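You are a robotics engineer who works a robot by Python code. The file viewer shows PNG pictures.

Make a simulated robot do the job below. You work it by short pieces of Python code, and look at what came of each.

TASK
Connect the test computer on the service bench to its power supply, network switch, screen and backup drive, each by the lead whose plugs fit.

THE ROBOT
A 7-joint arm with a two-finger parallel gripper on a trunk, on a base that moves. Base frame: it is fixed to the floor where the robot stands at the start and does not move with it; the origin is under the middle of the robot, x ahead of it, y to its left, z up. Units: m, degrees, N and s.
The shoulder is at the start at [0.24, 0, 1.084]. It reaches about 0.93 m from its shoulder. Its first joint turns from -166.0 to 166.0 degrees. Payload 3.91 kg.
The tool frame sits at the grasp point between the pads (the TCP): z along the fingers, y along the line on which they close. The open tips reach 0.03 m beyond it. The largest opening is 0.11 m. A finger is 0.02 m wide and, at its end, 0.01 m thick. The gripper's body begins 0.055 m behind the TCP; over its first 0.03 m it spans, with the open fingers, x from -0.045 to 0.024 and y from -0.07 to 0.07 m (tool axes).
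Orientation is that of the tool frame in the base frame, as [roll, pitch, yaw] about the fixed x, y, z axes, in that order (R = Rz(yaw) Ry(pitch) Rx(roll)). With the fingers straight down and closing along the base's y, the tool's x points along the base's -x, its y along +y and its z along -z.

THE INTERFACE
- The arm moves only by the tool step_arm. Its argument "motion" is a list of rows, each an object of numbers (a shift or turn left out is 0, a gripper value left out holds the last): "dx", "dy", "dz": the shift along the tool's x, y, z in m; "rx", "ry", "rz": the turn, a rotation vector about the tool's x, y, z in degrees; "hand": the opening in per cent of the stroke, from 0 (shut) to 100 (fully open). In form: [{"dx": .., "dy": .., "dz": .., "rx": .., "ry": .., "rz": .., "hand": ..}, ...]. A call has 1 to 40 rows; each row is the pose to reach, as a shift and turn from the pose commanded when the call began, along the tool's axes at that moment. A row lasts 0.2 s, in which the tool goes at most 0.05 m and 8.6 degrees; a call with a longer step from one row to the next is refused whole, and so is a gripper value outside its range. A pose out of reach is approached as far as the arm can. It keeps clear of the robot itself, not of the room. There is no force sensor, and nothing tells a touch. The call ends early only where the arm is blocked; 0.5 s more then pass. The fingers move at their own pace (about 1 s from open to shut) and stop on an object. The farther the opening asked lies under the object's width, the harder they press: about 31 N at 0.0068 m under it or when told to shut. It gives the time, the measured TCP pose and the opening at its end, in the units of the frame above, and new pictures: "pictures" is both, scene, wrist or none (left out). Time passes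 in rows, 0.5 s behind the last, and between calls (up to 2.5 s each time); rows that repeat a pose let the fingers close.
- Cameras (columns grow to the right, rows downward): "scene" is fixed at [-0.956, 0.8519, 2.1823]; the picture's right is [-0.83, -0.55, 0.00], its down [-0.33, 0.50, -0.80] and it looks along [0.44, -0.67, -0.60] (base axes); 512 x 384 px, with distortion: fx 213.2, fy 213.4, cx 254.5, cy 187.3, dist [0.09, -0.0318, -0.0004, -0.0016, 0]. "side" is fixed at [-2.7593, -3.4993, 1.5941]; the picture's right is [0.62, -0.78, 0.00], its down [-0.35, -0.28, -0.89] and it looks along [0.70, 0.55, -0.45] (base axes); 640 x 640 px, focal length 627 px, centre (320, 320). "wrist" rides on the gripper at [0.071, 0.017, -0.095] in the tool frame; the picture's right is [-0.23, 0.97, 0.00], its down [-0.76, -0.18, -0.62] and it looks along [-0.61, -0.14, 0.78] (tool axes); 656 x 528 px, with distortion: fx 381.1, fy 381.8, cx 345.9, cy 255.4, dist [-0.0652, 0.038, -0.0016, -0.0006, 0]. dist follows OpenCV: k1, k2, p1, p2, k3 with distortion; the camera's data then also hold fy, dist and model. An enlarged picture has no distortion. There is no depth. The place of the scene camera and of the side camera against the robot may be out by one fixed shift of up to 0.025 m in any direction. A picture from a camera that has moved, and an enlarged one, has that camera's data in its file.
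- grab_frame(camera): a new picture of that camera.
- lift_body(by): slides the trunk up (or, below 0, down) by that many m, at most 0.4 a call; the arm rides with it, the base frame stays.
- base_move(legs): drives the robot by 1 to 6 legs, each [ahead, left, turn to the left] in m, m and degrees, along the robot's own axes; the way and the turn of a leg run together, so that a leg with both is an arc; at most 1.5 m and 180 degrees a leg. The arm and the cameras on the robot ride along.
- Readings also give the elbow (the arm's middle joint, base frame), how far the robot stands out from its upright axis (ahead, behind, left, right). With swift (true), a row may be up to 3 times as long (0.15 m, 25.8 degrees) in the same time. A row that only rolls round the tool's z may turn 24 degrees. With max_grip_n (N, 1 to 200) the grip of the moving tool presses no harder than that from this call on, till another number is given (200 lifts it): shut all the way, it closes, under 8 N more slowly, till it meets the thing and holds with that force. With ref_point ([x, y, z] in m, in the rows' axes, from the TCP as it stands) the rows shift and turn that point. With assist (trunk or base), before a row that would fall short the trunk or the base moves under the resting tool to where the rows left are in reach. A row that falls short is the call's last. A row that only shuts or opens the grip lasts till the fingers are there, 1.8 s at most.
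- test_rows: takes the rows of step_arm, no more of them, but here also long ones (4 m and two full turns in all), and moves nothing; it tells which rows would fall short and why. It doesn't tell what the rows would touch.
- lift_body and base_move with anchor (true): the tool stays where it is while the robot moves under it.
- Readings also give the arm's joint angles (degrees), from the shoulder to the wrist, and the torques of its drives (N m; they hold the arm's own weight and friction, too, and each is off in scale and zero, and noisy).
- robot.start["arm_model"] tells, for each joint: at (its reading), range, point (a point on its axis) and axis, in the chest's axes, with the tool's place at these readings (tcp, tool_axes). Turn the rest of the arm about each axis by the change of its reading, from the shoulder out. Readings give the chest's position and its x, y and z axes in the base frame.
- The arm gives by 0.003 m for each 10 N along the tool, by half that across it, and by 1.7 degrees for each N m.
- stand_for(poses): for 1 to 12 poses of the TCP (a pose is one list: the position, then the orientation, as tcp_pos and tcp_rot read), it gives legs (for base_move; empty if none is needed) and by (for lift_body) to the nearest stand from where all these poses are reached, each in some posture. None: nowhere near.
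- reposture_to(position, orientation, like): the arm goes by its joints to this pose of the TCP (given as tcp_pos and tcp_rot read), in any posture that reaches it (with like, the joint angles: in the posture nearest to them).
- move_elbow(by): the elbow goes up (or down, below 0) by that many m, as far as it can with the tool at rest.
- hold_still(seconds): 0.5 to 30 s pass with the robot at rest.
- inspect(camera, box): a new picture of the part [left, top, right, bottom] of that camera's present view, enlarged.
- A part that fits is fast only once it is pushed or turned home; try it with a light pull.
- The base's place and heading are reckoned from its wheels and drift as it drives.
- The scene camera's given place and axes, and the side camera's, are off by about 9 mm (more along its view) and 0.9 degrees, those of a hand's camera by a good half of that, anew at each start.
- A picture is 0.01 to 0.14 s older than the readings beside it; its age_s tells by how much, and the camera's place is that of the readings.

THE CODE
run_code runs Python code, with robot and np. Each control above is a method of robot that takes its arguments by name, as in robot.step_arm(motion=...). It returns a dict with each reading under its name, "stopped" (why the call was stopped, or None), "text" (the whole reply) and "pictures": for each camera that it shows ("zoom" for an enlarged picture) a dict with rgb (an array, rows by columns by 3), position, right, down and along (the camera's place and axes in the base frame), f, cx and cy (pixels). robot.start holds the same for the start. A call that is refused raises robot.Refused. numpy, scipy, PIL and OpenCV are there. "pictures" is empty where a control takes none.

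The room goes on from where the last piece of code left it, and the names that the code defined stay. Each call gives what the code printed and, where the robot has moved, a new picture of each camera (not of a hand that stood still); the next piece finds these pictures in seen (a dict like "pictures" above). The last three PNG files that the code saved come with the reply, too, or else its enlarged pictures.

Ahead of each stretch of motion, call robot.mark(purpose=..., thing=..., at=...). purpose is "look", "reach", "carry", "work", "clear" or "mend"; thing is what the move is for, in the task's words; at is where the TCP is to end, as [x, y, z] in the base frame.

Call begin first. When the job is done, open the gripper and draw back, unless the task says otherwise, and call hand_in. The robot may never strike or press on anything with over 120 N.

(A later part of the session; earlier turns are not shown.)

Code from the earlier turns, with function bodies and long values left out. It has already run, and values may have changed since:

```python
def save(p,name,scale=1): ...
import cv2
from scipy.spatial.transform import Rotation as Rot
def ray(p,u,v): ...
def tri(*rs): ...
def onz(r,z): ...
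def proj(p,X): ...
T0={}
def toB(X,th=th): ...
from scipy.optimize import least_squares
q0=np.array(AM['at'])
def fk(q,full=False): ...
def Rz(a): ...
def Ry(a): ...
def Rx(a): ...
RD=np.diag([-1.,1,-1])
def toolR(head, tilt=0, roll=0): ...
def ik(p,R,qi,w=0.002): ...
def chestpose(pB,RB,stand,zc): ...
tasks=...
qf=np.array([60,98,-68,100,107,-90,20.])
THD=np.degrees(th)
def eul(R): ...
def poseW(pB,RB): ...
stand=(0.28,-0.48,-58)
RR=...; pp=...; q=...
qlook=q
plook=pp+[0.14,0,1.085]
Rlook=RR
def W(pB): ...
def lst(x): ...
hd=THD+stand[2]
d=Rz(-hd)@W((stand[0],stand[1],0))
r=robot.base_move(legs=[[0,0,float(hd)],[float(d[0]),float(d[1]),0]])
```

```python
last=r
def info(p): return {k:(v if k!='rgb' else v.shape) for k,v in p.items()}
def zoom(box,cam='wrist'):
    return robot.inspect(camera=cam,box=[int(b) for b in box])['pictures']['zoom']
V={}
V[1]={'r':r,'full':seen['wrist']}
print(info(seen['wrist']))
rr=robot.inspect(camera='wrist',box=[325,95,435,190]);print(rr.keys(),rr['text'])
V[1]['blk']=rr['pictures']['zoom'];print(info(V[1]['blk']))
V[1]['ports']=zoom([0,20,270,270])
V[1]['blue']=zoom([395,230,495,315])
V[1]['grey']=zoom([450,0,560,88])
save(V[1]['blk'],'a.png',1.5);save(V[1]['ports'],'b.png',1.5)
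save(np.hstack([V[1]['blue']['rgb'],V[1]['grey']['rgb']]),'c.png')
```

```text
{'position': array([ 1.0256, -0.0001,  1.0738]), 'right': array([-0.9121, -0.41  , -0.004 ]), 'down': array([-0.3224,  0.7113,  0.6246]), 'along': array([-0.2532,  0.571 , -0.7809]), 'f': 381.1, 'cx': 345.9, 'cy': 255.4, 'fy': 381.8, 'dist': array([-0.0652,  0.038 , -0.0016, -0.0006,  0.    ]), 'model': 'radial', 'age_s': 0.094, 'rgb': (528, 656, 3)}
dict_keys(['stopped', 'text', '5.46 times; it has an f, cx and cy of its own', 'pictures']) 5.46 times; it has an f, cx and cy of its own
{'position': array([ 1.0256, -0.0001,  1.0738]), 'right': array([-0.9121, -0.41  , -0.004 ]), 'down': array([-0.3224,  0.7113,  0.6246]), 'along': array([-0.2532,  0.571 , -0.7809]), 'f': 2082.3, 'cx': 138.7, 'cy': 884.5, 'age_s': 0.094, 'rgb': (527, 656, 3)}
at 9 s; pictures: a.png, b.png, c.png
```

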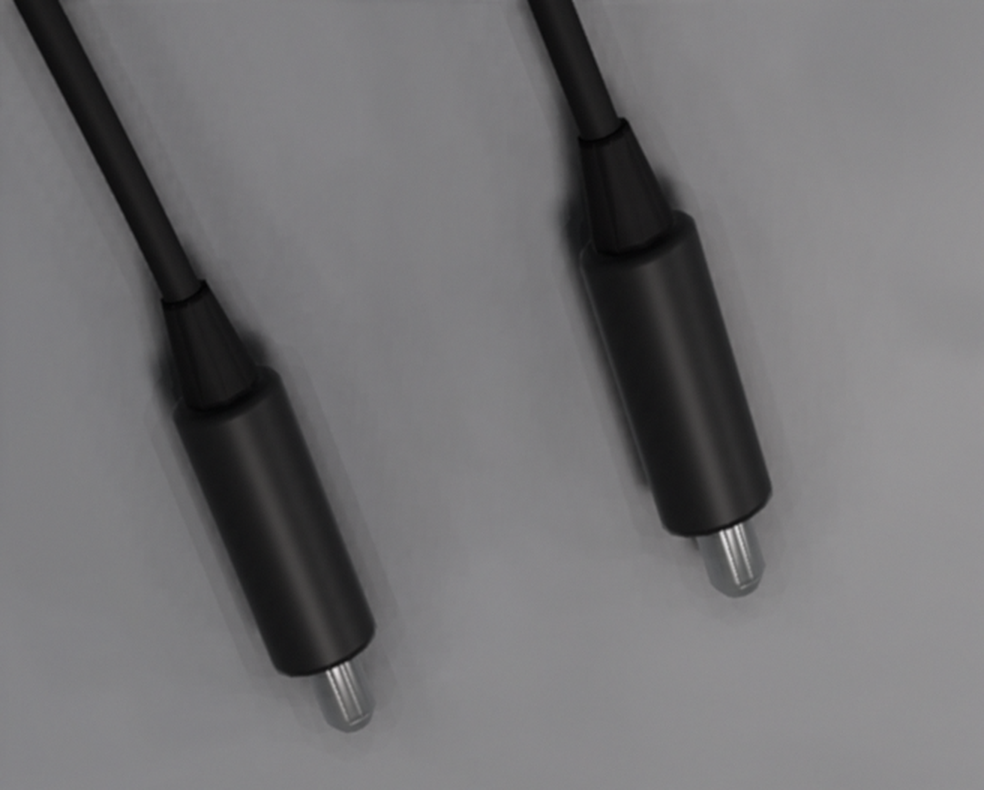

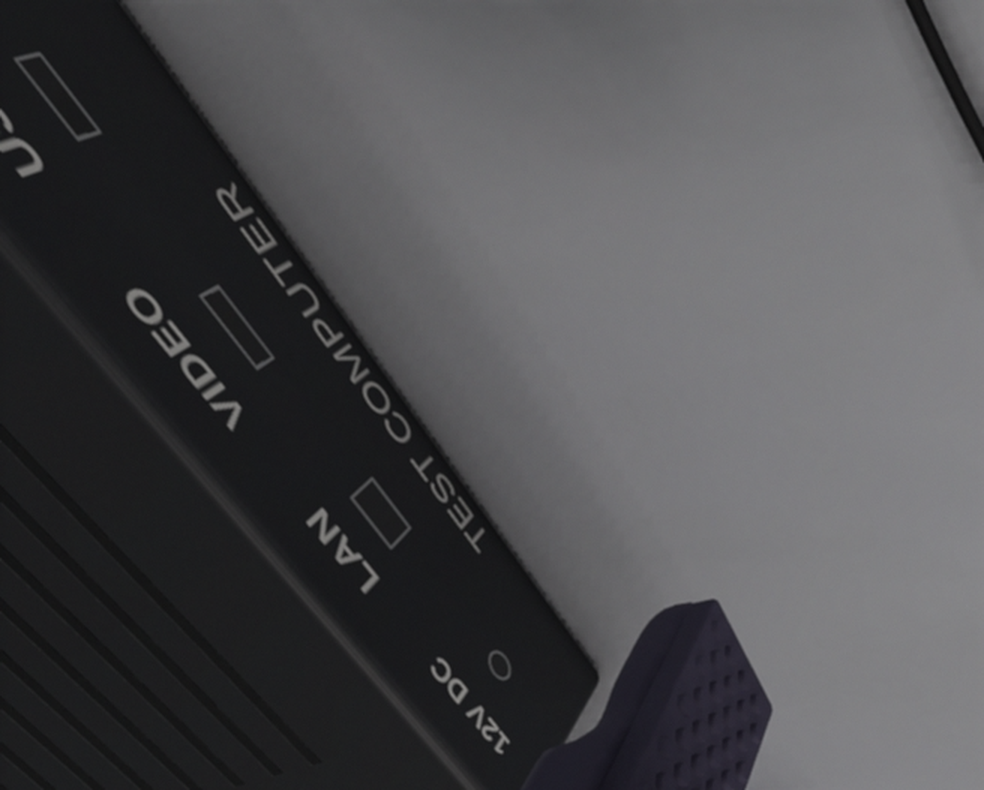

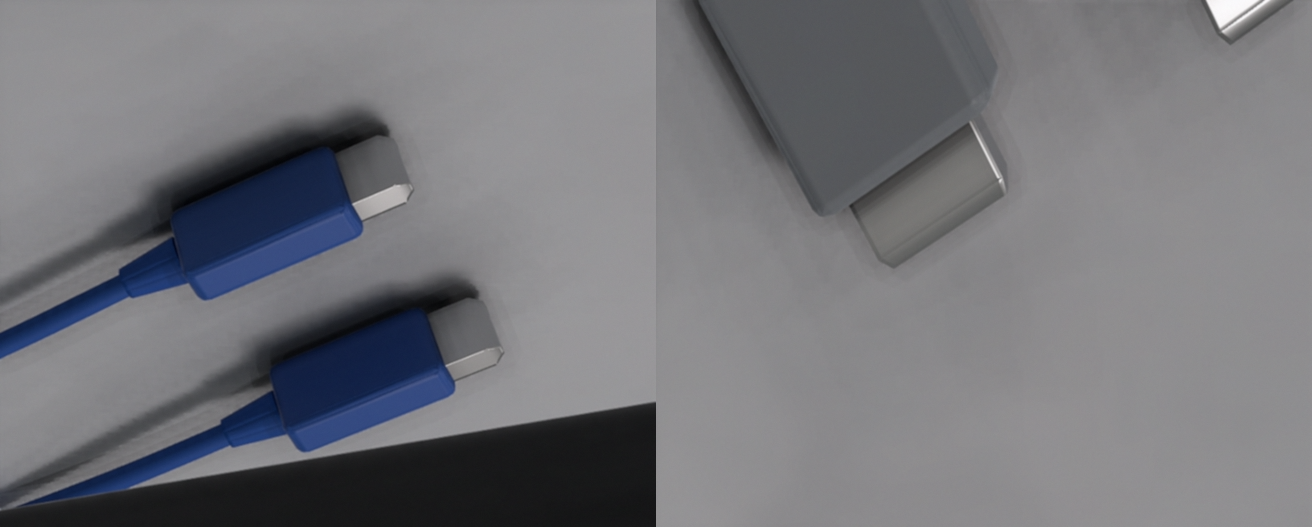

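```python
def Rof(r): return Rot.from_euler('xyz',r['tcp_rot'],degrees=True).as_matrix()
def camR(p): return np.array([p['right'],p['down'],p['along']]).T
for rr_,p in [(robot.start,robot.start['pictures']['wrist']),(V[1]['r'],V[1]['full'])]:
    R=Rof(rr_);print(R.T@(p['position']-np.array(rr_['tcp_pos'])));print(R.T@camR(p))
# finger tips
fa=zoom([180,190,290,278]);fb=zoom([470,130,580,218])
V[1]['fa']=fa;V[1]['fb']=fb
save(np.hstack([fa['rgb'],fb['rgb']]),'a.png')
for k,b in {'usb':[0,15,110,103],'vid':[25,85,135,173],'lan':[70,145,180,233],'dc':[100,195,210,283],'ps':[180,275,290,363]}.items():
    V[1][k]=zoom(b)
save(np.vstack([np.hstack([V[1]['usb']['rgb'],V[1]['vid']['rgb']]),np.hstack([V[1]['dc']['rgb'],V[1]['ps']['rgb']])]),'b.png')
p=V[1]['ports']
for k,uv in {'cDC':(500,665),'cLAN':(381,514),'cVID':(237,327),'cUSB':(58,96)}.items():
    zuv={'cDC':(417,447),'cLAN':(435,418),'cVID':(451,390),'cUSB':(467,363)}[k]
    o,d=ray(p,uv[0]/1.5,uv[1]/1.5)
    print(k,toB(onz((o,d),0.8225)),toB(T0[k]))
for zt in (0.785,0.79,0.795):
  for uv in [(350,722),(185,290),(738,588),(603,130)]:
    print(zt,toB(onz(ray(V[1]['blk'],uv[0]/1.5,uv[1]/1.5),zt)))
```

```text
[ 0.074   0.0174 -0.0941]
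[[-0.2279 -0.7627 -0.6053]
 [ 0.9737 -0.1796 -0.1402]
 [-0.0017 -0.6212  0.7836]]
[ 0.0695  0.0164 -0.0946]
[[-0.2266 -0.7612 -0.6077]
 [ 0.974  -0.1778 -0.1405]
 [-0.0011 -0.6237  0.7816]]
cDC [ 0.9738 -0.5521  0.8225] [ 0.9925 -0.6006  0.8222]
cLAN [ 0.975  -0.5979  0.8225] [ 0.9916 -0.6465  0.8226]
cVID [ 0.9754 -0.6443  0.8225] [ 0.9923 -0.693   0.8227]
cUSB [ 0.9761 -0.6904  0.8225] [ 0.9922 -0.7388  0.8233]
0.785 [ 0.8039 -0.5255  0.785 ]
0.785 [ 0.8069 -0.5732  0.785 ]
0.785 [ 0.7631 -0.5286  0.785 ]
0.785 [ 0.7663 -0.5763  0.785 ]
0.79 [ 0.8034 -0.5281  0.79  ]
0.79 [ 0.8063 -0.575   0.79  ]
0.79 [ 0.7633 -0.5311  0.79  ]
0.79 [ 0.7664 -0.578   0.79  ]
0.795 [ 0.8029 -0.5307  0.795 ]
0.795 [ 0.8057 -0.5767  0.795 ]
0.795 [ 0.7634 -0.5337  0.795 ]
0.795 [ 0.7665 -0.5797  0.795 ]
at 9 s; pictures: a.png, b.png
```

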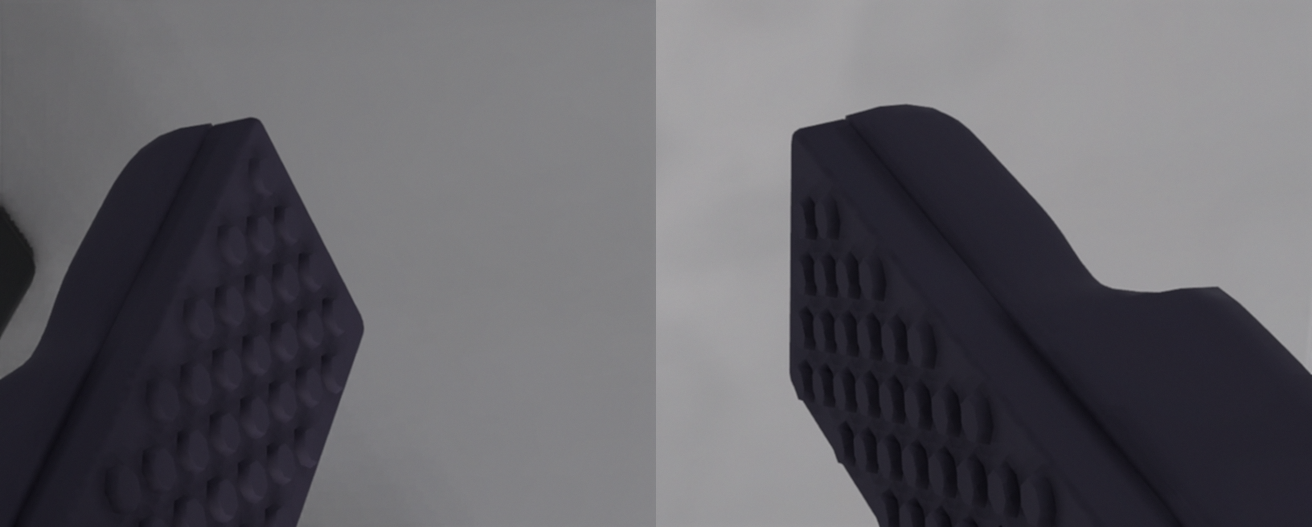

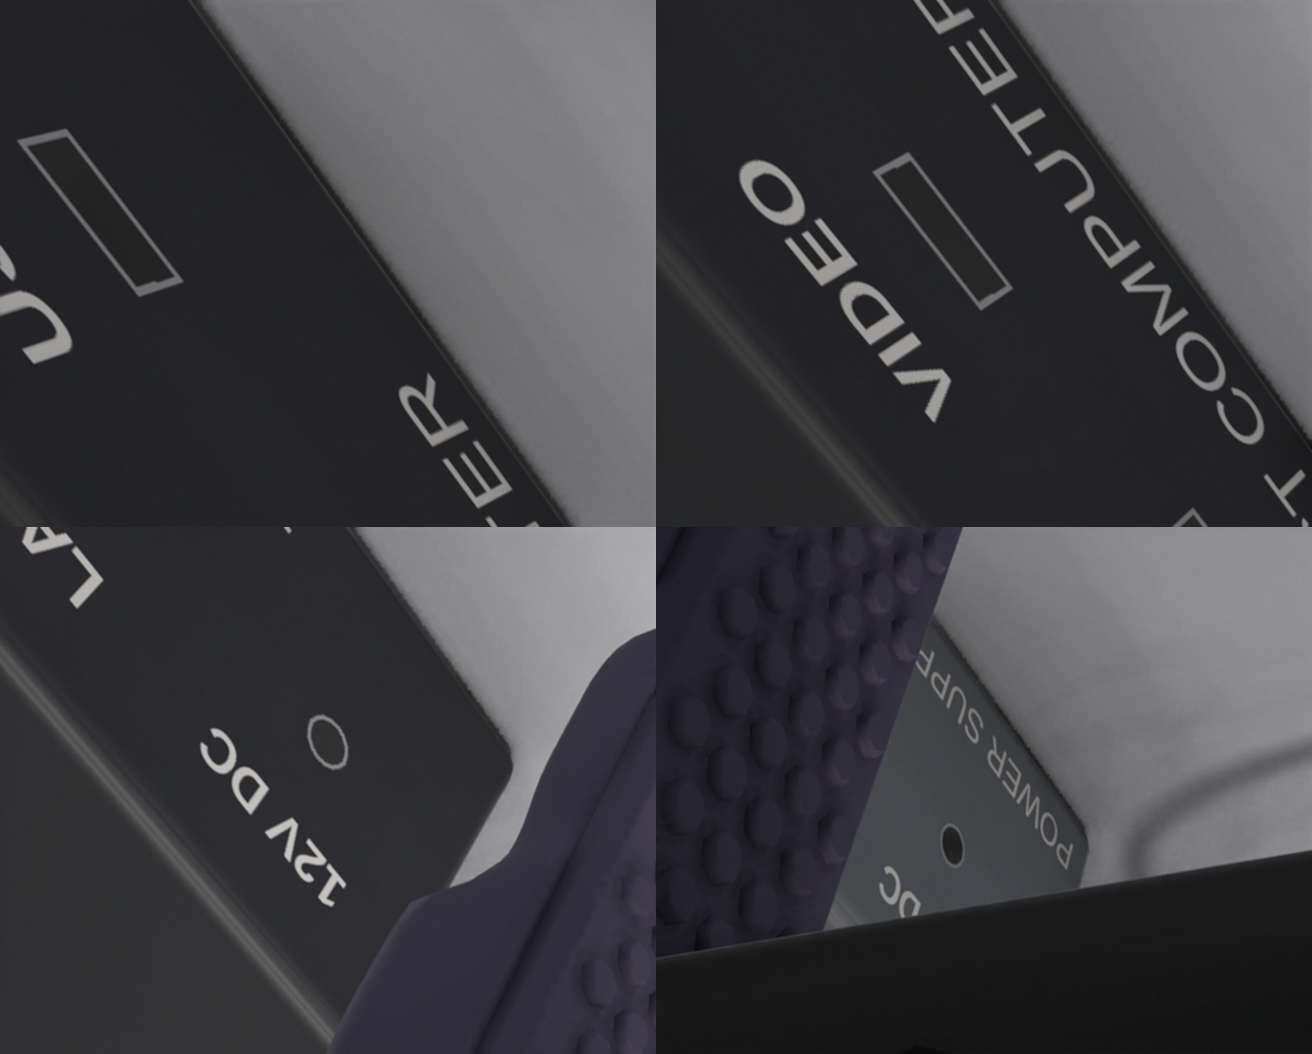

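```python
def orth(M):
    U,_,Vt=np.linalg.svd(M);return U@Vt
Rs=[Rof(robot.start).T@camR(robot.start['pictures']['wrist']),Rof(V[1]['r']).T@camR(V[1]['full'])]
HE={'R':orth(sum(Rs)),'t':np.array([0.071,0.017,-0.095])}
def toolcam(p,he=None):
    he=he or HE
    q=dict(p);q['position']=he['t'];q['right'],q['down'],q['along']=he['R'].T;return q
tips=[(fa,(0.01,-0.055,0.03),(259,116)),(fa,(-0.01,-0.055,0.03),(365,326)),(fb,(0.01,0.055,0.03),(136,131)),(fb,(-0.01,0.055,0.03),(134,379))]
for p,X,uv in tips:
    print(proj(toolcam(p),np.array(X)),uv,onz(ray(toolcam(p),*uv),0.03))
```

```text
[[113.8448 104.889 ]] (259, 116) [ 0.0071 -0.0462  0.03  ]
[[245.7234 343.7264]] (365, 326) [-0.0105 -0.0462  0.03  ]
[[138.0194  94.6283]] (136, 131) [0.0077 0.0549 0.03  ]
[[134.8956 384.0331]] (134, 379) [-0.0096  0.0549  0.03  ]
at 9 s; pictures: none, as the robot has not moved
```

```python
from scipy.interpolate import CubicSpline
HE['t']=np.array([0.0787,0.0138,-0.106])
RB=Rz(-THD)   # world -> bench; all planning is in bench axes from here
def meas(r): return RB@np.array(r['tcp_pos']),RB@Rof(r)
def cam(p,pose,he=None):
    he=he or HE
    q=dict(p);q['position']=pose[0]+pose[1]@he['t'];q['right'],q['down'],q['along']=(pose[1]@he['R']).T;return q
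def htr(R):
    f=-R[:,0];h=np.degrees(np.arctan2(f[1],f[0]));M=Rz(-h)@R@RD.T
    e=Rot.from_matrix(M).as_euler('XYZ',degrees=True);return np.array([h,-e[1],e[0]])
CMD={'p':RB@np.array([0.9978,0.0657,0.9797]),'a':np.array([-52.8-THD+180,0,0]),'hand':100.}
print(CMD,htr(meas(last)[1]))
LOG=[]
def rows_for(way,vmax=0.035,wmax=7.0,hold=0,ease=True):
    # way: list of (p,(head,tilt,roll),hand); a smooth path through them
    P=[np.r_[CMD['p'],CMD['a'],CMD['hand']]]
    for p,a,h in way: P.append(np.r_[p,a if a is not None else P[-1][3:6],h if h is not None else P[-1][6]])
    P=np.array(P,float)
    c=np.maximum(np.linalg.norm(np.diff(P[:,:3],axis=0),axis=1)/vmax,np.linalg.norm(np.diff(P[:,3:6],axis=0),axis=1)/wmax)+1e-6
    s=np.r_[0,np.cumsum(c)]
    from scipy.interpolate import PchipInterpolator
    f=PchipInterpolator(s,P,axis=0)
    n=max(1,int(np.ceil(s[-1]*(1.15 if ease else 1)+(1 if ease else 0))))
    while True:
        w=np.ones(n)
        if ease and n>=3: w[0]=0.5;w[-1]=0.35
        if ease and n>=6: w[1]=0.85;w[-2]=0.7
        Q=f(np.cumsum(w)/w.sum()*s[-1]);D=np.diff(np.vstack([P[0],Q]),axis=0)
        if np.linalg.norm(D[:,:3],axis=1).max()<0.048 and np.linalg.norm(D[:,3:6],axis=1).max()<8.3: break
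        n+=1
    Q=np.vstack([Q]+[Q[-1]]*hold)
    R0=toolR(*CMD['a']);rows=[]
    for q in Q:
        d=R0.T@(q[:3]-CMD['p']);rv=Rot.from_matrix(R0.T@toolR(*q[3:6])).as_rotvec(degrees=True)
        rows.append(dict(zip(['dx','dy','dz','rx','ry','rz','hand'],lst(np.r_[d,rv,np.clip(q[6],0,100)]))))
    return rows,Q
def go(way,test=False,**kw):
    global last
    extra={k:kw.pop(k) for k in list(kw) if k in('max_grip_n',)}
    rows,Q=rows_for(way,**kw)
    if test:
        print(len(rows),robot.test_rows(motion=rows)['text']);return
    r=robot.step_arm(motion=rows,**extra);last=r
    CMD['p']=Q[-1,:3].copy();CMD['a']=Q[-1,3:6].copy();CMD['hand']=float(Q[-1,6])
    p,R=meas(r);LOG.append((CMD['p'].copy(),CMD['a'].copy(),p,R,r))
    print('rows',len(rows),'t',r['t'],'stopped',r['stopped'],'| cmd',CMD['p'],CMD['a'],'| err mm',np.round((p-CMD['p'])*1e3,2),'ang',np.round(htr(R),2),'| grip',r['grip_width'])
    print('  q',r['joint angles'],'tau',r['joint torques'],'chest z',r['chest position'][2])
    return r
V[1]['pose']=meas(V[1]['r']);V[1]['cmd']=(CMD['p'].copy(),toolR(*CMD['a']))
c1=lambda p:cam(p,V[1]['pose'])
for k,uv in {'cDC':(500,665),'cLAN':(381,514),'cVID':(237,327),'cUSB':(58,96)}.items(): print(k,onz(ray(c1(V[1]['ports']),uv[0]/1.5,uv[1]/1.5),0.8225))
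for zt in (0.785,0.795):
  for uv in [(350,722),(185,290),(738,588),(603,130)]: print(zt,onz(ray(c1(V[1]['blk']),uv[0]/1.5,uv[1]/1.5),zt))
```

```text
{'p': array([ 0.795 , -0.6066,  0.9797]), 'a': array([86.0898,  0.    ,  0.    ]), 'hand': 100.0} [86.1898 -0.     -0.3   ]
cDC [ 0.9845 -0.5566  0.8225]
cLAN [ 0.9857 -0.6044  0.8225]
cVID [ 0.9862 -0.6528  0.8225]
cUSB [ 0.9869 -0.701   0.8225]
0.785 [ 0.8069 -0.5295  0.785 ]
0.785 [ 0.81   -0.5791  0.785 ]
0.785 [ 0.7645 -0.5327  0.785 ]
0.785 [ 0.7678 -0.5822  0.785 ]
0.795 [ 0.8058 -0.5347  0.795 ]
0.795 [ 0.8088 -0.5825  0.795 ]
0.795 [ 0.7648 -0.5377  0.795 ]
0.795 [ 0.768  -0.5856  0.795 ]
at 9 s; pictures: none, as the robot has not moved
```

```python
robot.mark(purpose='reach',thing='power lead, plug for the computer',at=lst(W((0.806,-0.564,0.831))))
r=go([((0.806,-0.566,0.875),(93.5,0,0),30)],hold=1)
def newview():
    n=max(V)+1;V[n]={'r':last,'pose':meas(last),'cmd':(CMD['p'].copy(),toolR(*CMD['a'])),'full':robot.grab_frame(camera='wrist')['pictures']['wrist']};return n
def zat(n,name,X,w=110):
    uv=proj(cam(V[n]['full'],V[n]['pose']),np.array(X,float))[0]
    h=w*528/656
    l=np.clip(uv[0]-w/2,0,656-w);t=np.clip(uv[1]-h/2,0,528-h)
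    V[n][name]=zoom([l,t,l+w,t+h]);return V[n][name]
n=newview();print(n)
a=zat(n,'b1',(0.806,-0.562,0.805),130);b=zat(n,'b2',(0.766,-0.564,0.805),130)
save(np.hstack([a['rgb'],b['rgb']]),'a.png')
```

```text
rows 6 t 10.8 stopped None | cmd [ 0.806 -0.566  0.875] [93.5  0.   0. ] | err mm [ 0.2  -0.18 -2.9 ] ang [93.39 -0.4  -0.3 ] | grip 0.0327
  q [-11.7, 92.7, -92.3, 122.6, 90.6, -86.8, -16.0] tau [0.21, 8.98, 6.86, 0.79, 0.09, 0.03, 0.11] chest z 1.0841
2
at 11 s; pictures: scene, wrist, side, a.png
```

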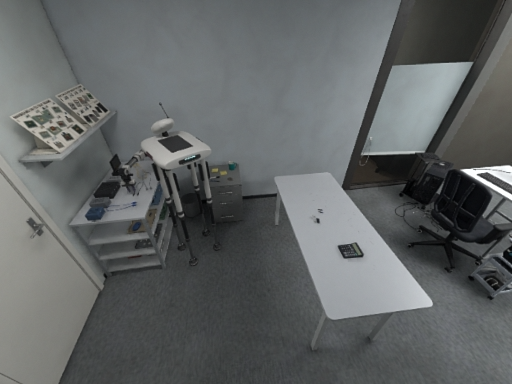

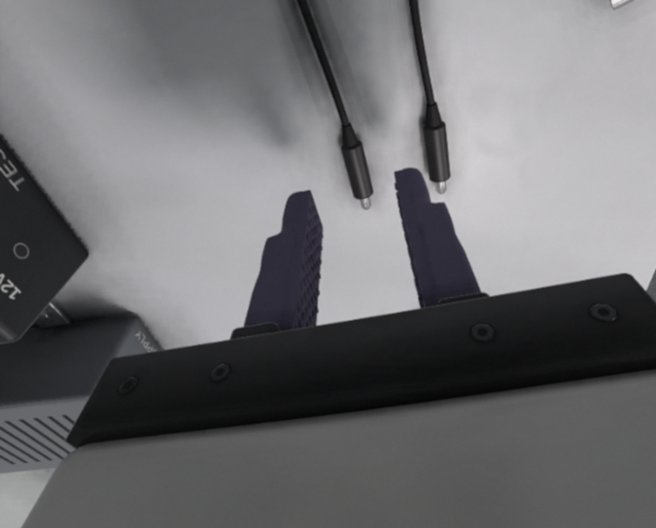

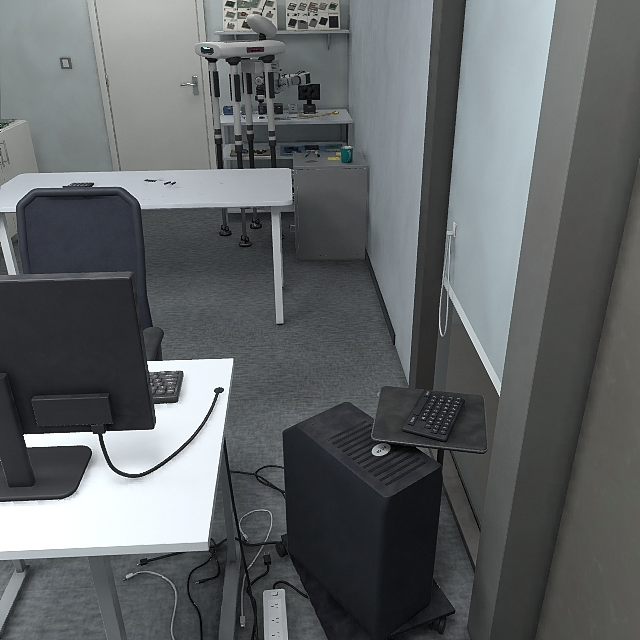

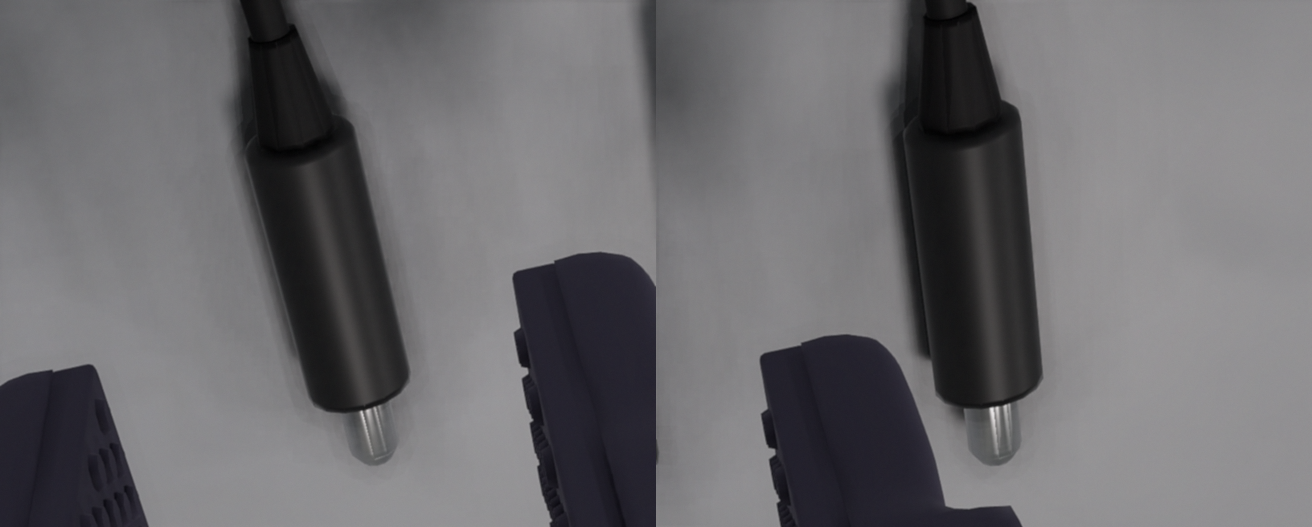

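```python
V[2]['dc']=zoom([0,205,110,293]);V[2]['grey']=zoom([546,0,656,88])
def fkW(r):
    p,R=fk(np.array(r['joint angles']));C=np.array(r['chest axes']).T
    return RB@(C@p+np.array(r['chest position'])),RB@C@R
for n in (1,2):
    p,R=fkW(V[n]['r']);print('fk',p,htr(R),'meas',V[n]['pose'][0],htr(V[n]['pose'][1]))
    f=V[n]['full'];Rc=RB@camR(f);Rt=Rc@HE['R'].T;print('  from cam',RB@f['position']-Rt@np.array([0.071,0.017,-0.095]),htr(Rt))
print(last['text'])
save(np.hstack([V[1]['dc']['rgb'],V[2]['dc']['rgb']]),'a.png',1.3)
save(np.hstack([V[1]['grey']['rgb'],V[2]['grey']['rgb']]),'b.png')
```

```text
fk [ 0.796  -0.6065  0.9797] [86.0973 -0.0206 -0.2991] meas [ 0.7941 -0.6062  0.9793] [86.1898 -0.     -0.3   ]
  from cam [ 0.7949 -0.6046  0.979 ] [86.2251  0.0815 -0.3386]
fk [ 0.8077 -0.5657  0.874 ] [93.3269 -0.2932 -0.3604] meas [ 0.8062 -0.5662  0.8721] [93.3898 -0.4    -0.3   ]
  from cam [ 0.8065 -0.5638  0.8714] [93.4607 -0.299  -0.4263]
t: 10.8
tcp_pos: [0.9797, 0.1035, 0.8721]
tcp_rot: [-179.7, -0.4, -45.5]
grip_width: 0.0327
joint angles: [-11.7, 92.7, -92.3, 122.6, 90.6, -86.8, -16.0]
joint torques: [0.21, 8.98, 6.86, 0.79, 0.09, 0.03, 0.11]
elbow: [1.1192, -0.2291, 1.0975]
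joints allow a turn about the tool's z of: [190.0, -150.0]
trunk travel left (down, up): [-0.6, 0.082]
robot x, y, heading: [0.53, -0.1704, -15.7]
stands out: [0.654, 0.34, 0.451, 0.34]
chest position: [0.6613, -0.2104, 1.0841]
chest axes: [[0.9622, -0.2724, 0.0], [0.2724, 0.9622, 0.0], [0.0, 0.0, 1.0]]
at 11 s; pictures: a.png, b.png
```

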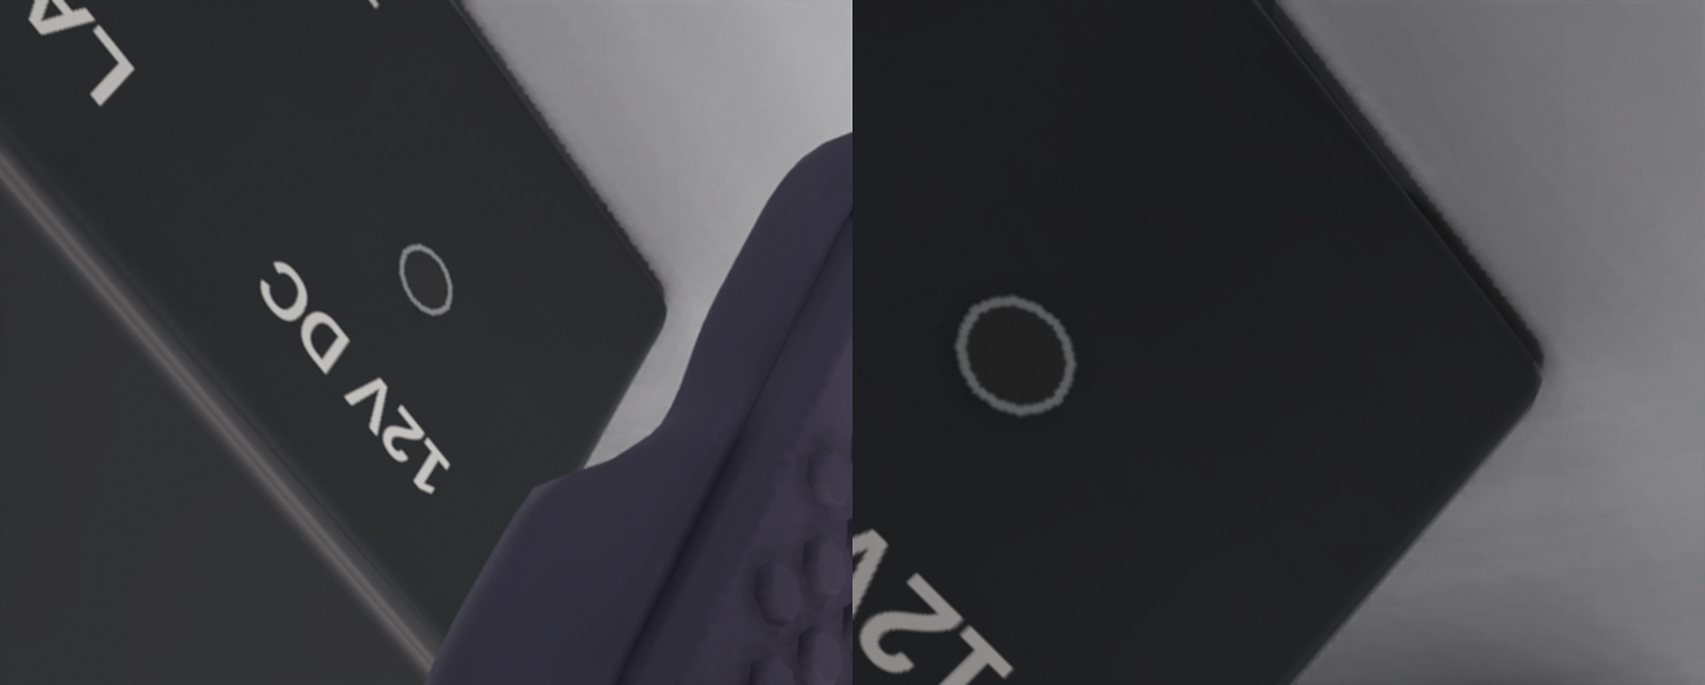

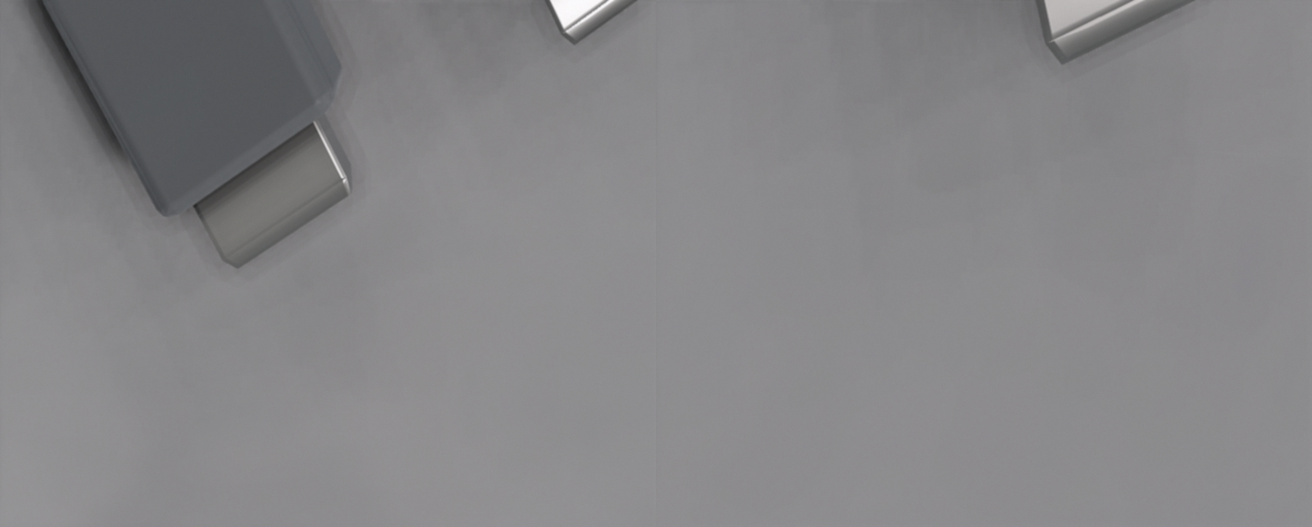

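```python
OBS=[]  # (view, name, normalized xy, sigma)
def nrm(p,u,v):
    if p.get('dist') is not None:
        K=np.array([[p['f'],0,p['cx']],[0,p['fy'],p['cy']],[0,0,1]])
        return cv2.undistortPoints(np.array([[[u,v]]],float),K,np.array(p['dist'],float))[0,0]
    return np.array([(u+0.0-p['cx'])/p['f'],(v+0.0-p['cy'])/p['f']])
def ob(n,key,name,u,v,s=1.0,off=(0,0),sig=0.0008):
    OBS.append((n,name,nrm(V[n][key],(u-off[0])/s,(v-off[1])/s),sig))
ob(1,'dc','cDC',426,279.5,1.3);ob(2,'dc','cDC',1016,355.5,1.3,(656*1.3,0))
ob(1,'dc','t2',398,406,1.3);ob(2,'dc','t2',920,574,1.3,(656*1.3,0))
ob(1,'dc','t1',450,464,1.3);ob(2,'dc','t1',1013,668,1.3,(656*1.3,0))
ob(1,'dc','ccorner',666,308,1.3,sig=0.002);ob(2,'dc','ccorner',1543,368,1.3,(656*1.3,0),sig=0.002)
ob(1,'blk','b1tip',353,732,1.5,sig=0.001);ob(2,'b1','b1tip',377,465,sig=0.001)
ob(1,'blk','b2tip',741,597,1.5,sig=0.001);ob(2,'b2','b2tip',996,466,off=(656,0),sig=0.001)
ob(1,'blk','b1rl',162,298,1.5);ob(2,'b1','b1rl',249,38)
ob(1,'blk','b1rr',205,280,1.5);ob(2,'b1','b1rr',294,24)
ob(1,'blk','b2rl',578,138,1.5);ob(2,'b2','b2rl',924,14,off=(656,0))
ob(1,'blk','b2rr',626,118,1.5);ob(2,'b2','b2rr',974,3,off=(656,0))
ob(1,'grey','g1',238,267);ob(2,'grey','g1',1064,63,off=(656,0))
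TOOLOBS=[(np.array(X),nrm(p,*uv),0.004) for p,X,uv in tips]
TOOLOBS+=[(np.array([0.01,-0.0164,0.03]),nrm(V[2]['b1'],95,363),0.004),(np.array([0.01,0.0164,0.03]),nrm(V[2]['b1'],512,271),0.004)]
HE0={'R':HE['R'].copy(),'t':np.array([0.071,0.017,-0.095])}
PTS={}
def ba(extra=None,sp=0.0007,sr=0.12,verbose=True):
    names=sorted({o[1] for o in OBS if sum(1 for k in OBS if k[1]==o[1])>1});views=sorted({o[0] for o in OBS if o[1] in names})
    O=[o for o in OBS if o[1] in names]
    X0=[]
    for nm in names:
        rs=[]
        for n,k,xy,s in O:
            if k==nm:
                p,R=V[n]['pose'];d=R@HE['R']@np.r_[xy,1];rs.append((p+R@HE['t'],d/np.linalg.norm(d)))
        X0.append(PTS.get(nm,tri(*rs)[0]))
    ni={k:i for i,k in enumerate(names)};vi={k:i for i,k in enumerate(views)}
    oi=np.array([ni[o[1]] for o in O]);ov=np.array([vi[o[0]] for o in O]);oxy=np.array([o[2] for o in O]);osg=np.array([o[3] for o in O])
    P0=np.array([V[n]['pose'][0] for n in views]);R0=np.array([V[n]['pose'][1] for n in views])
    def unpack(x):
        he={'t':HE0['t']+x[:3]*1e-3,'R':HE0['R']@Rot.from_rotvec(x[3:6],degrees=True).as_matrix()}
        dv=x[8:8+6*len(views)].reshape(-1,6)
        P=P0+dv[:,:3]*1e-3;R=Rot.from_rotvec(dv[:,3:],degrees=True).as_matrix()@R0
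        return he,dv,P,R,x[8+6*len(views):].reshape(-1,3)*1e-3
    def f(x):
        he,dv,P,R,X=unpack(x)
        C=P+R@he['t'];Rc=R@he['R']
        c=np.einsum('nji,nj->ni',Rc[ov],X[oi]-C[ov])
        res=[((c[:,:2]/c[:,2:]-oxy)/osg[:,None]).ravel(),dv[:,:3].ravel()*1e-3/sp,dv[:,3:].ravel()/sr,x[:3]/8,x[3:6]/0.5,x[6:8]/0.5]
        for Xt,xy,s in TOOLOBS:
            Xt=Xt+np.array([-np.sign(Xt[0])*x[6],np.sign(Xt[1])*x[7],0])*1e-3
            c=he['R'].T@(Xt-he['t']);res.append((c[:2]/c[2]-xy)/s)
        if extra: res.append(np.array(extra({k:X[i] for k,i in ni.items()})))
        return np.concatenate(res)
    x0=np.r_[(HE['t']-HE0['t'])*1e3,np.zeros(5+6*len(views)),np.array(X0).ravel()*1e3]
    s=least_squares(f,x0);he,dv,P,R,X=unpack(s.x)
    HE.update(he)
    cov=np.linalg.inv(s.jac.T@s.jac);sd=np.sqrt(np.diag(cov))
    for n,i in vi.items(): V[n]['fit']=(P[i],R[i])
    for k,i in ni.items(): PTS[k]=X[i]
    if verbose:
        print('he',he['t'],s.x[3:8],'sd',sd[:6],'cost',s.cost,'nobs',len(O))
        for n,i in vi.items(): print(' view',n,np.round(dv[i],2))
        rr=s.fun[:2*len(O)].reshape(-1,2)
        for k,i in ni.items():
            if verbose is True or k in verbose: print(' ',k,X[i],np.round(sd[8+6*len(views)+3*i:][:3],2),np.round(np.abs(rr[oi==i]).max(),1))
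ba()
```

```text
he [ 0.079   0.0134 -0.1063] [-0.0055  0.0569  0.2684  0.342   0.2091] sd [1.1322 1.0947 1.3759 0.3561 0.3568 0.2666] cost 3.9472085392035976 nobs 22
 view 1 [-0.15  0.05 -0.01 -0.02  0.01 -0.01]
 view 2 [ 0.15 -0.05  0.01  0.02 -0.    0.02]
  b1rl [ 0.8105 -0.5827  0.7959] [1.08 3.28 9.18] 0.2
  b1rr [ 0.8059 -0.5841  0.7982] [0.89 2.8  7.74] 0.2
  b1tip [ 0.8047 -0.5373  0.8025] [0.86 2.8  4.73] 0.1
  b2rl [ 0.7699 -0.5872  0.7998] [0.87 1.61 3.9 ] 0.7
  b2rr [ 0.7654 -0.5875  0.7999] [0.9  1.56 3.72] 0.0
  b2tip [ 0.7646 -0.5396  0.8014] [0.96 2.2  3.75] 0.2
  cDC [ 0.9764 -0.5618  0.8322] [2.4  1.85 2.9 ] 0.0
  ccorner [ 0.9799 -0.5319  0.795 ] [4.1  3.08 4.89] 0.6
  g1 [ 0.6972 -0.613   0.807 ] [1.23 1.26 2.67] 0.4
  t1 [ 0.9766 -0.5475  0.8469] [2.31 1.92 2.71] 0.1
  t2 [ 0.9783 -0.555   0.8456] [2.33 1.86 2.72] 0.5
at 11 s; pictures: none, as the robot has not moved
```

```python
def vc(n,key): return cam(V[n][key],V[n].get('fit',V[n]['pose']))
for nm,uv in {'rearL':(245,146),'rearR':(353,124),'frontL':(311,400),'frontR':(410,379),'tip':(375,455),'rel':(271,31)}.items(): print(nm,onz(ray(vc(2,'b1'),*uv),0.801))
r=go([((0.8062,-0.5645,0.8305),(94.2,0,0),26)],vmax=0.02,hold=1)
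n=newview()
a=zat(n,'b1',(0.806,-0.555,0.801),130);b=zat(n,'b1r',(0.807,-0.575,0.801),130)
save(np.hstack([a['rgb'],b['rgb']]),'a.png')
```

```text
rearL [ 0.8123 -0.5742  0.801 ]
rearR [ 0.8017 -0.5746  0.801 ]
frontL [ 0.8105 -0.5455  0.801 ]
frontR [ 0.7998 -0.5462  0.801 ]
tip [ 0.8048 -0.5377  0.801 ]
rel [ 0.8079 -0.5847  0.801 ]
rows 5 t 11.9 stopped None | cmd [ 0.8062 -0.5645  0.8305] [94.2  0.   0. ] | err mm [0.21 0.53 0.6 ] ang [94.19 -0.3  -0.4 ] | grip 0.0284
  q [-12.4, 89.6, -97.7, 122.0, 85.2, -83.9, -16.4] tau [-0.62, 8.19, 6.86, 1.54, 0.08, -0.14, 0.12] chest z 1.0852
at 12 s; pictures: scene, wrist, side, a.png
```

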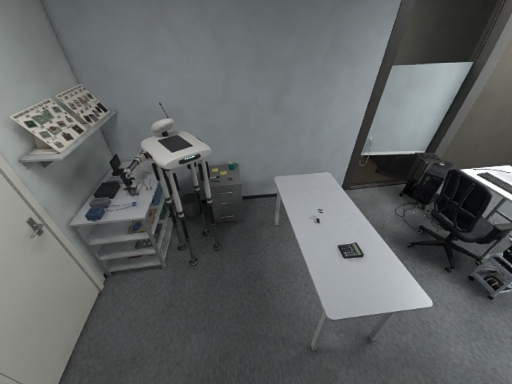

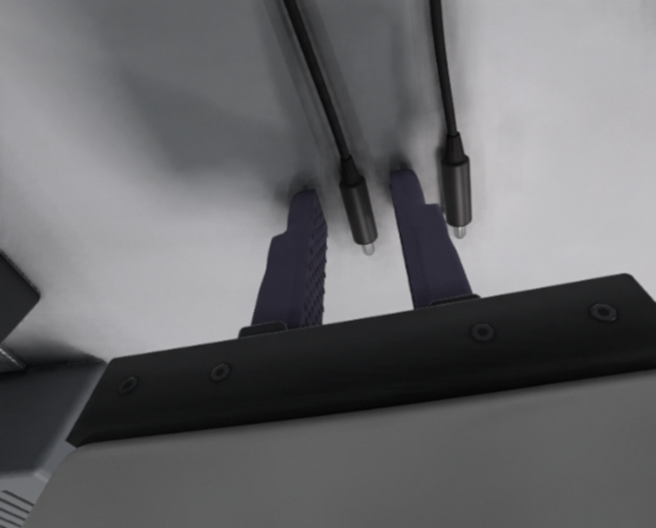

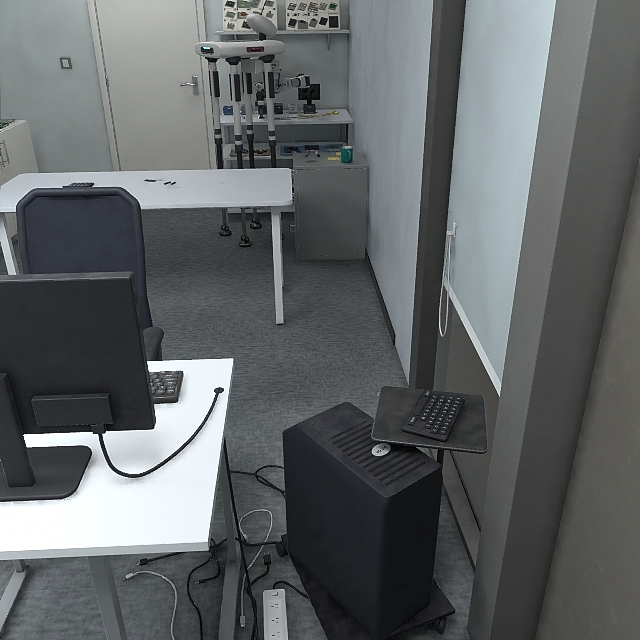

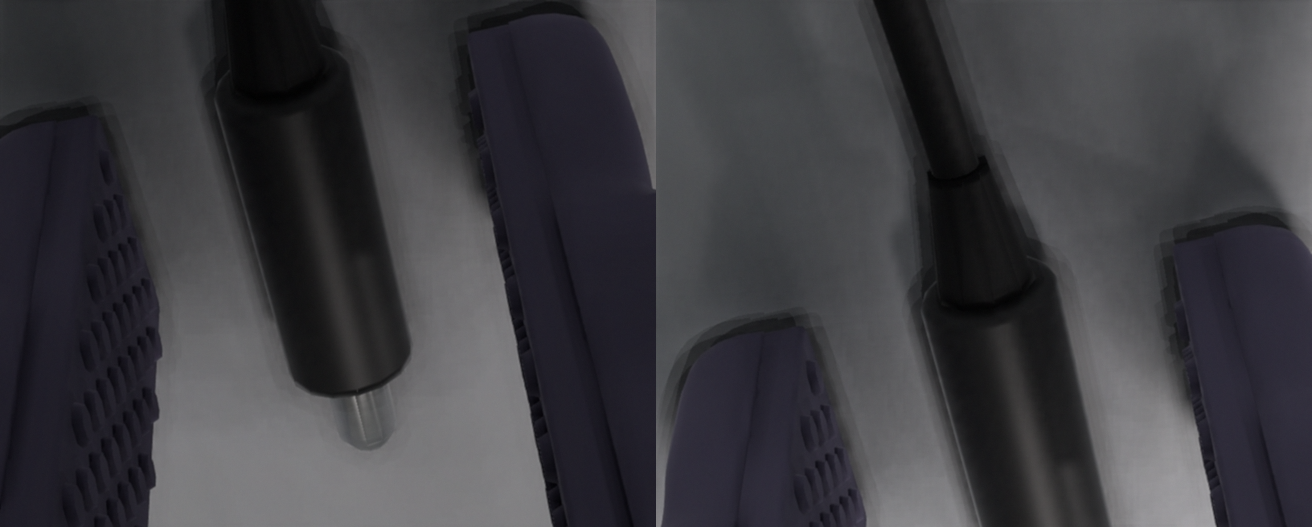

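```python
V[3]['b2']=zat(3,'b2',(0.766,-0.564,0.801),150);V[3]['cc']=zoom([0,250,110,338])
save(np.hstack([V[3]['b2']['rgb'],V[3]['cc']['rgb']]),'a.png')
for n in (1,2,3):
    p,R=fkW(V[n]['r']);print('fk',p,htr(R),'meas',V[n]['pose'][0],htr(V[n]['pose'][1]))
    f=V[n]['full'];Rc=RB@camR(f);Rt=Rc@HE0['R'].T;print('  from cam',RB@f['position']-Rt@np.array([0.071,0.017,-0.095]),htr(Rt))
```

```text
fk [ 0.796  -0.6065  0.9797] [86.0973 -0.0206 -0.2991] meas [ 0.7941 -0.6062  0.9793] [86.1898 -0.     -0.3   ]
  from cam [ 0.7949 -0.6046  0.979 ] [86.2251  0.0815 -0.3386]
fk [ 0.8077 -0.5657  0.874 ] [93.3269 -0.2932 -0.3604] meas [ 0.8062 -0.5662  0.8721] [93.3898 -0.4    -0.3   ]
  from cam [ 0.8065 -0.5638  0.8714] [93.4607 -0.299  -0.4263]
fk [ 0.8061 -0.5638  0.8307] [94.1968 -0.2926 -0.2774] meas [ 0.8064 -0.564   0.8311] [94.1898 -0.3    -0.4   ]
  from cam [ 0.8063 -0.5635  0.8295] [94.0969 -0.2101 -0.4521]
at 12 s; pictures: a.png
```

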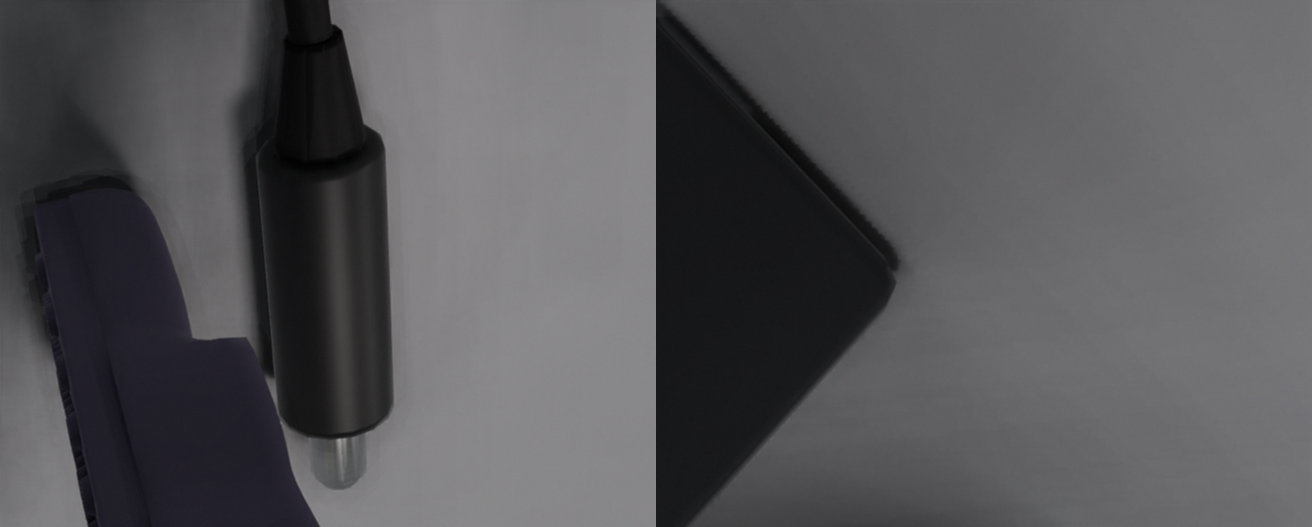

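```python
def fuse(n):
    v=V[n];p1,R1=meas(v['r']);p2,R2=fkW(v['r']);f=v['full'];R3=RB@camR(f)@HE0['R'].T;p3=RB@f['position']-R3@np.array([0.071,0.017,-0.095])
    v['srcs']=(p1,p2,p3,v['cmd'][0])
    v['pose']=((p1+p2+p3)/3,orth(R1+R2+orth(R3)))
for n in V: fuse(n)
ob(3,'b1','b1tip',369,450,sig=0.001);ob(3,'b1r','b1rl',928,173,off=(656,0));ob(3,'b1r','b1rr',986,157,off=(656,0))
ob(3,'b2','b2tip',340,490,sig=0.001);ob(3,'b2','b2rl',285,36);ob(3,'b2','b2rr',342,26);ob(3,'cc','ccorner',896,281,off=(656,0),sig=0.002)
ba(extra=lambda X:[(X['b1rl'][2]-X['b1rr'][2])/0.0005,(X['b2rl'][2]-X['b2rr'][2])/0.0005,(X['b1tip'][2]-X['b2tip'][2])/0.001,(X['b1rl'][2]-X['b2rl'][2])/0.001,(X['b1rl'][2]-X['b1tip'][2])/0.002])
for n in V: print(n,np.round((np.array(V[n]['srcs'])-V[n]['fit'][0])*1e3,1).tolist())
```

```text
he [ 0.0791  0.013  -0.1064] [0.0136 0.1983 0.3124 0.3384 0.2098] sd [1.0291 0.928  1.3453 0.2949 0.3022 0.2586] cost 6.646725634585646 nobs 29
 view 1 [-0.15  0.24 -0.04 -0.01  0.02  0.03]
 view 2 [-0.23 -0.58  0.25  0.02 -0.02  0.01]
 view 3 [ 0.38  0.34 -0.21 -0.01  0.02 -0.04]
  b1rl [ 0.8102 -0.5844  0.803 ] [0.58 1.16 2.33] 0.5
  b1rr [ 0.8058 -0.585   0.803 ] [0.56 1.17 2.37] 0.5
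  b1tip [ 0.8049 -0.5371  0.8037] [0.6  1.45 2.2 ] 0.5
  b2rl [ 0.7706 -0.5875  0.8028] [0.61 1.12 2.23] 0.9
  b2rr [ 0.766  -0.5877  0.8029] [0.63 1.12 2.22] 0.5
  b2tip [ 0.7651 -0.5401  0.8038] [0.66 1.42 2.18] 0.2
  cDC [ 0.9757 -0.5617  0.8335] [1.92 1.6  2.43] 0.1
  ccorner [ 0.9776 -0.5327  0.7984] [2.4  2.02 2.85] 0.9
  g1 [ 0.6983 -0.6129  0.8092] [0.92 1.09 2.08] 0.5
  t1 [ 0.9759 -0.5474  0.8481] [1.86 1.66 2.29] 0.1
  t2 [ 0.9776 -0.5548  0.8468] [1.87 1.61 2.29] 0.5
1 [[-0.7, -0.7, 0.0], [1.1, -1.0, 0.4], [0.0, 0.9, -0.3], [0.2, -1.0, 0.4]]
2 [[-0.4, -0.4, -0.7], [1.1, 0.1, 1.3], [-0.1, 2.0, -1.4], [-0.6, -0.2, 2.2]]
3 [[-0.2, -0.5, 0.9], [-0.5, -0.4, 0.5], [-0.4, -0.1, -0.7], [-0.4, -1.1, 0.3]]
at 12 s; pictures: none, as the robot has not moved
```

```python
def grip(h,n=1,**kw):
    global last
    r=robot.step_arm(motion=[{'hand':float(h)}]*n,**kw);last=r;CMD['hand']=float(h)
    p,R=meas(r);print('t',r['t'],'grip',r['grip_width'],r['stopped'],'err',np.round((p-CMD['p'])*1e3,2),np.round(htr(R),2),'tau',r['joint torques']);return r
_nv=newview
def newview():
    n=_nv();fuse(n);return n
r=go([((0.8066,-0.5645,0.8293),None,0)],hold=3)
n=newview()
a=zat(n,'b1',(0.806,-0.555,0.803),130);b=zat(n,'b1r',(0.807,-0.575,0.803),130)
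save(np.hstack([a['rgb'],b['rgb']]),'a.png')
```

```text
rows 5 t 13.7 stopped None | cmd [ 0.8066 -0.5645  0.8293] [94.2  0.   0. ] | err mm [1.6 0.3 1.4] ang [94.19 -0.1  -0.1 ] | grip 0.01
  q [-12.4, 89.5, -97.6, 121.6, 85.4, -83.9, -16.8] tau [-0.11, 8.45, 6.0, 0.51, -0.06, 0.07, 0.05] chest z 1.0852
at 14 s; pictures: scene, wrist, side, a.png
```

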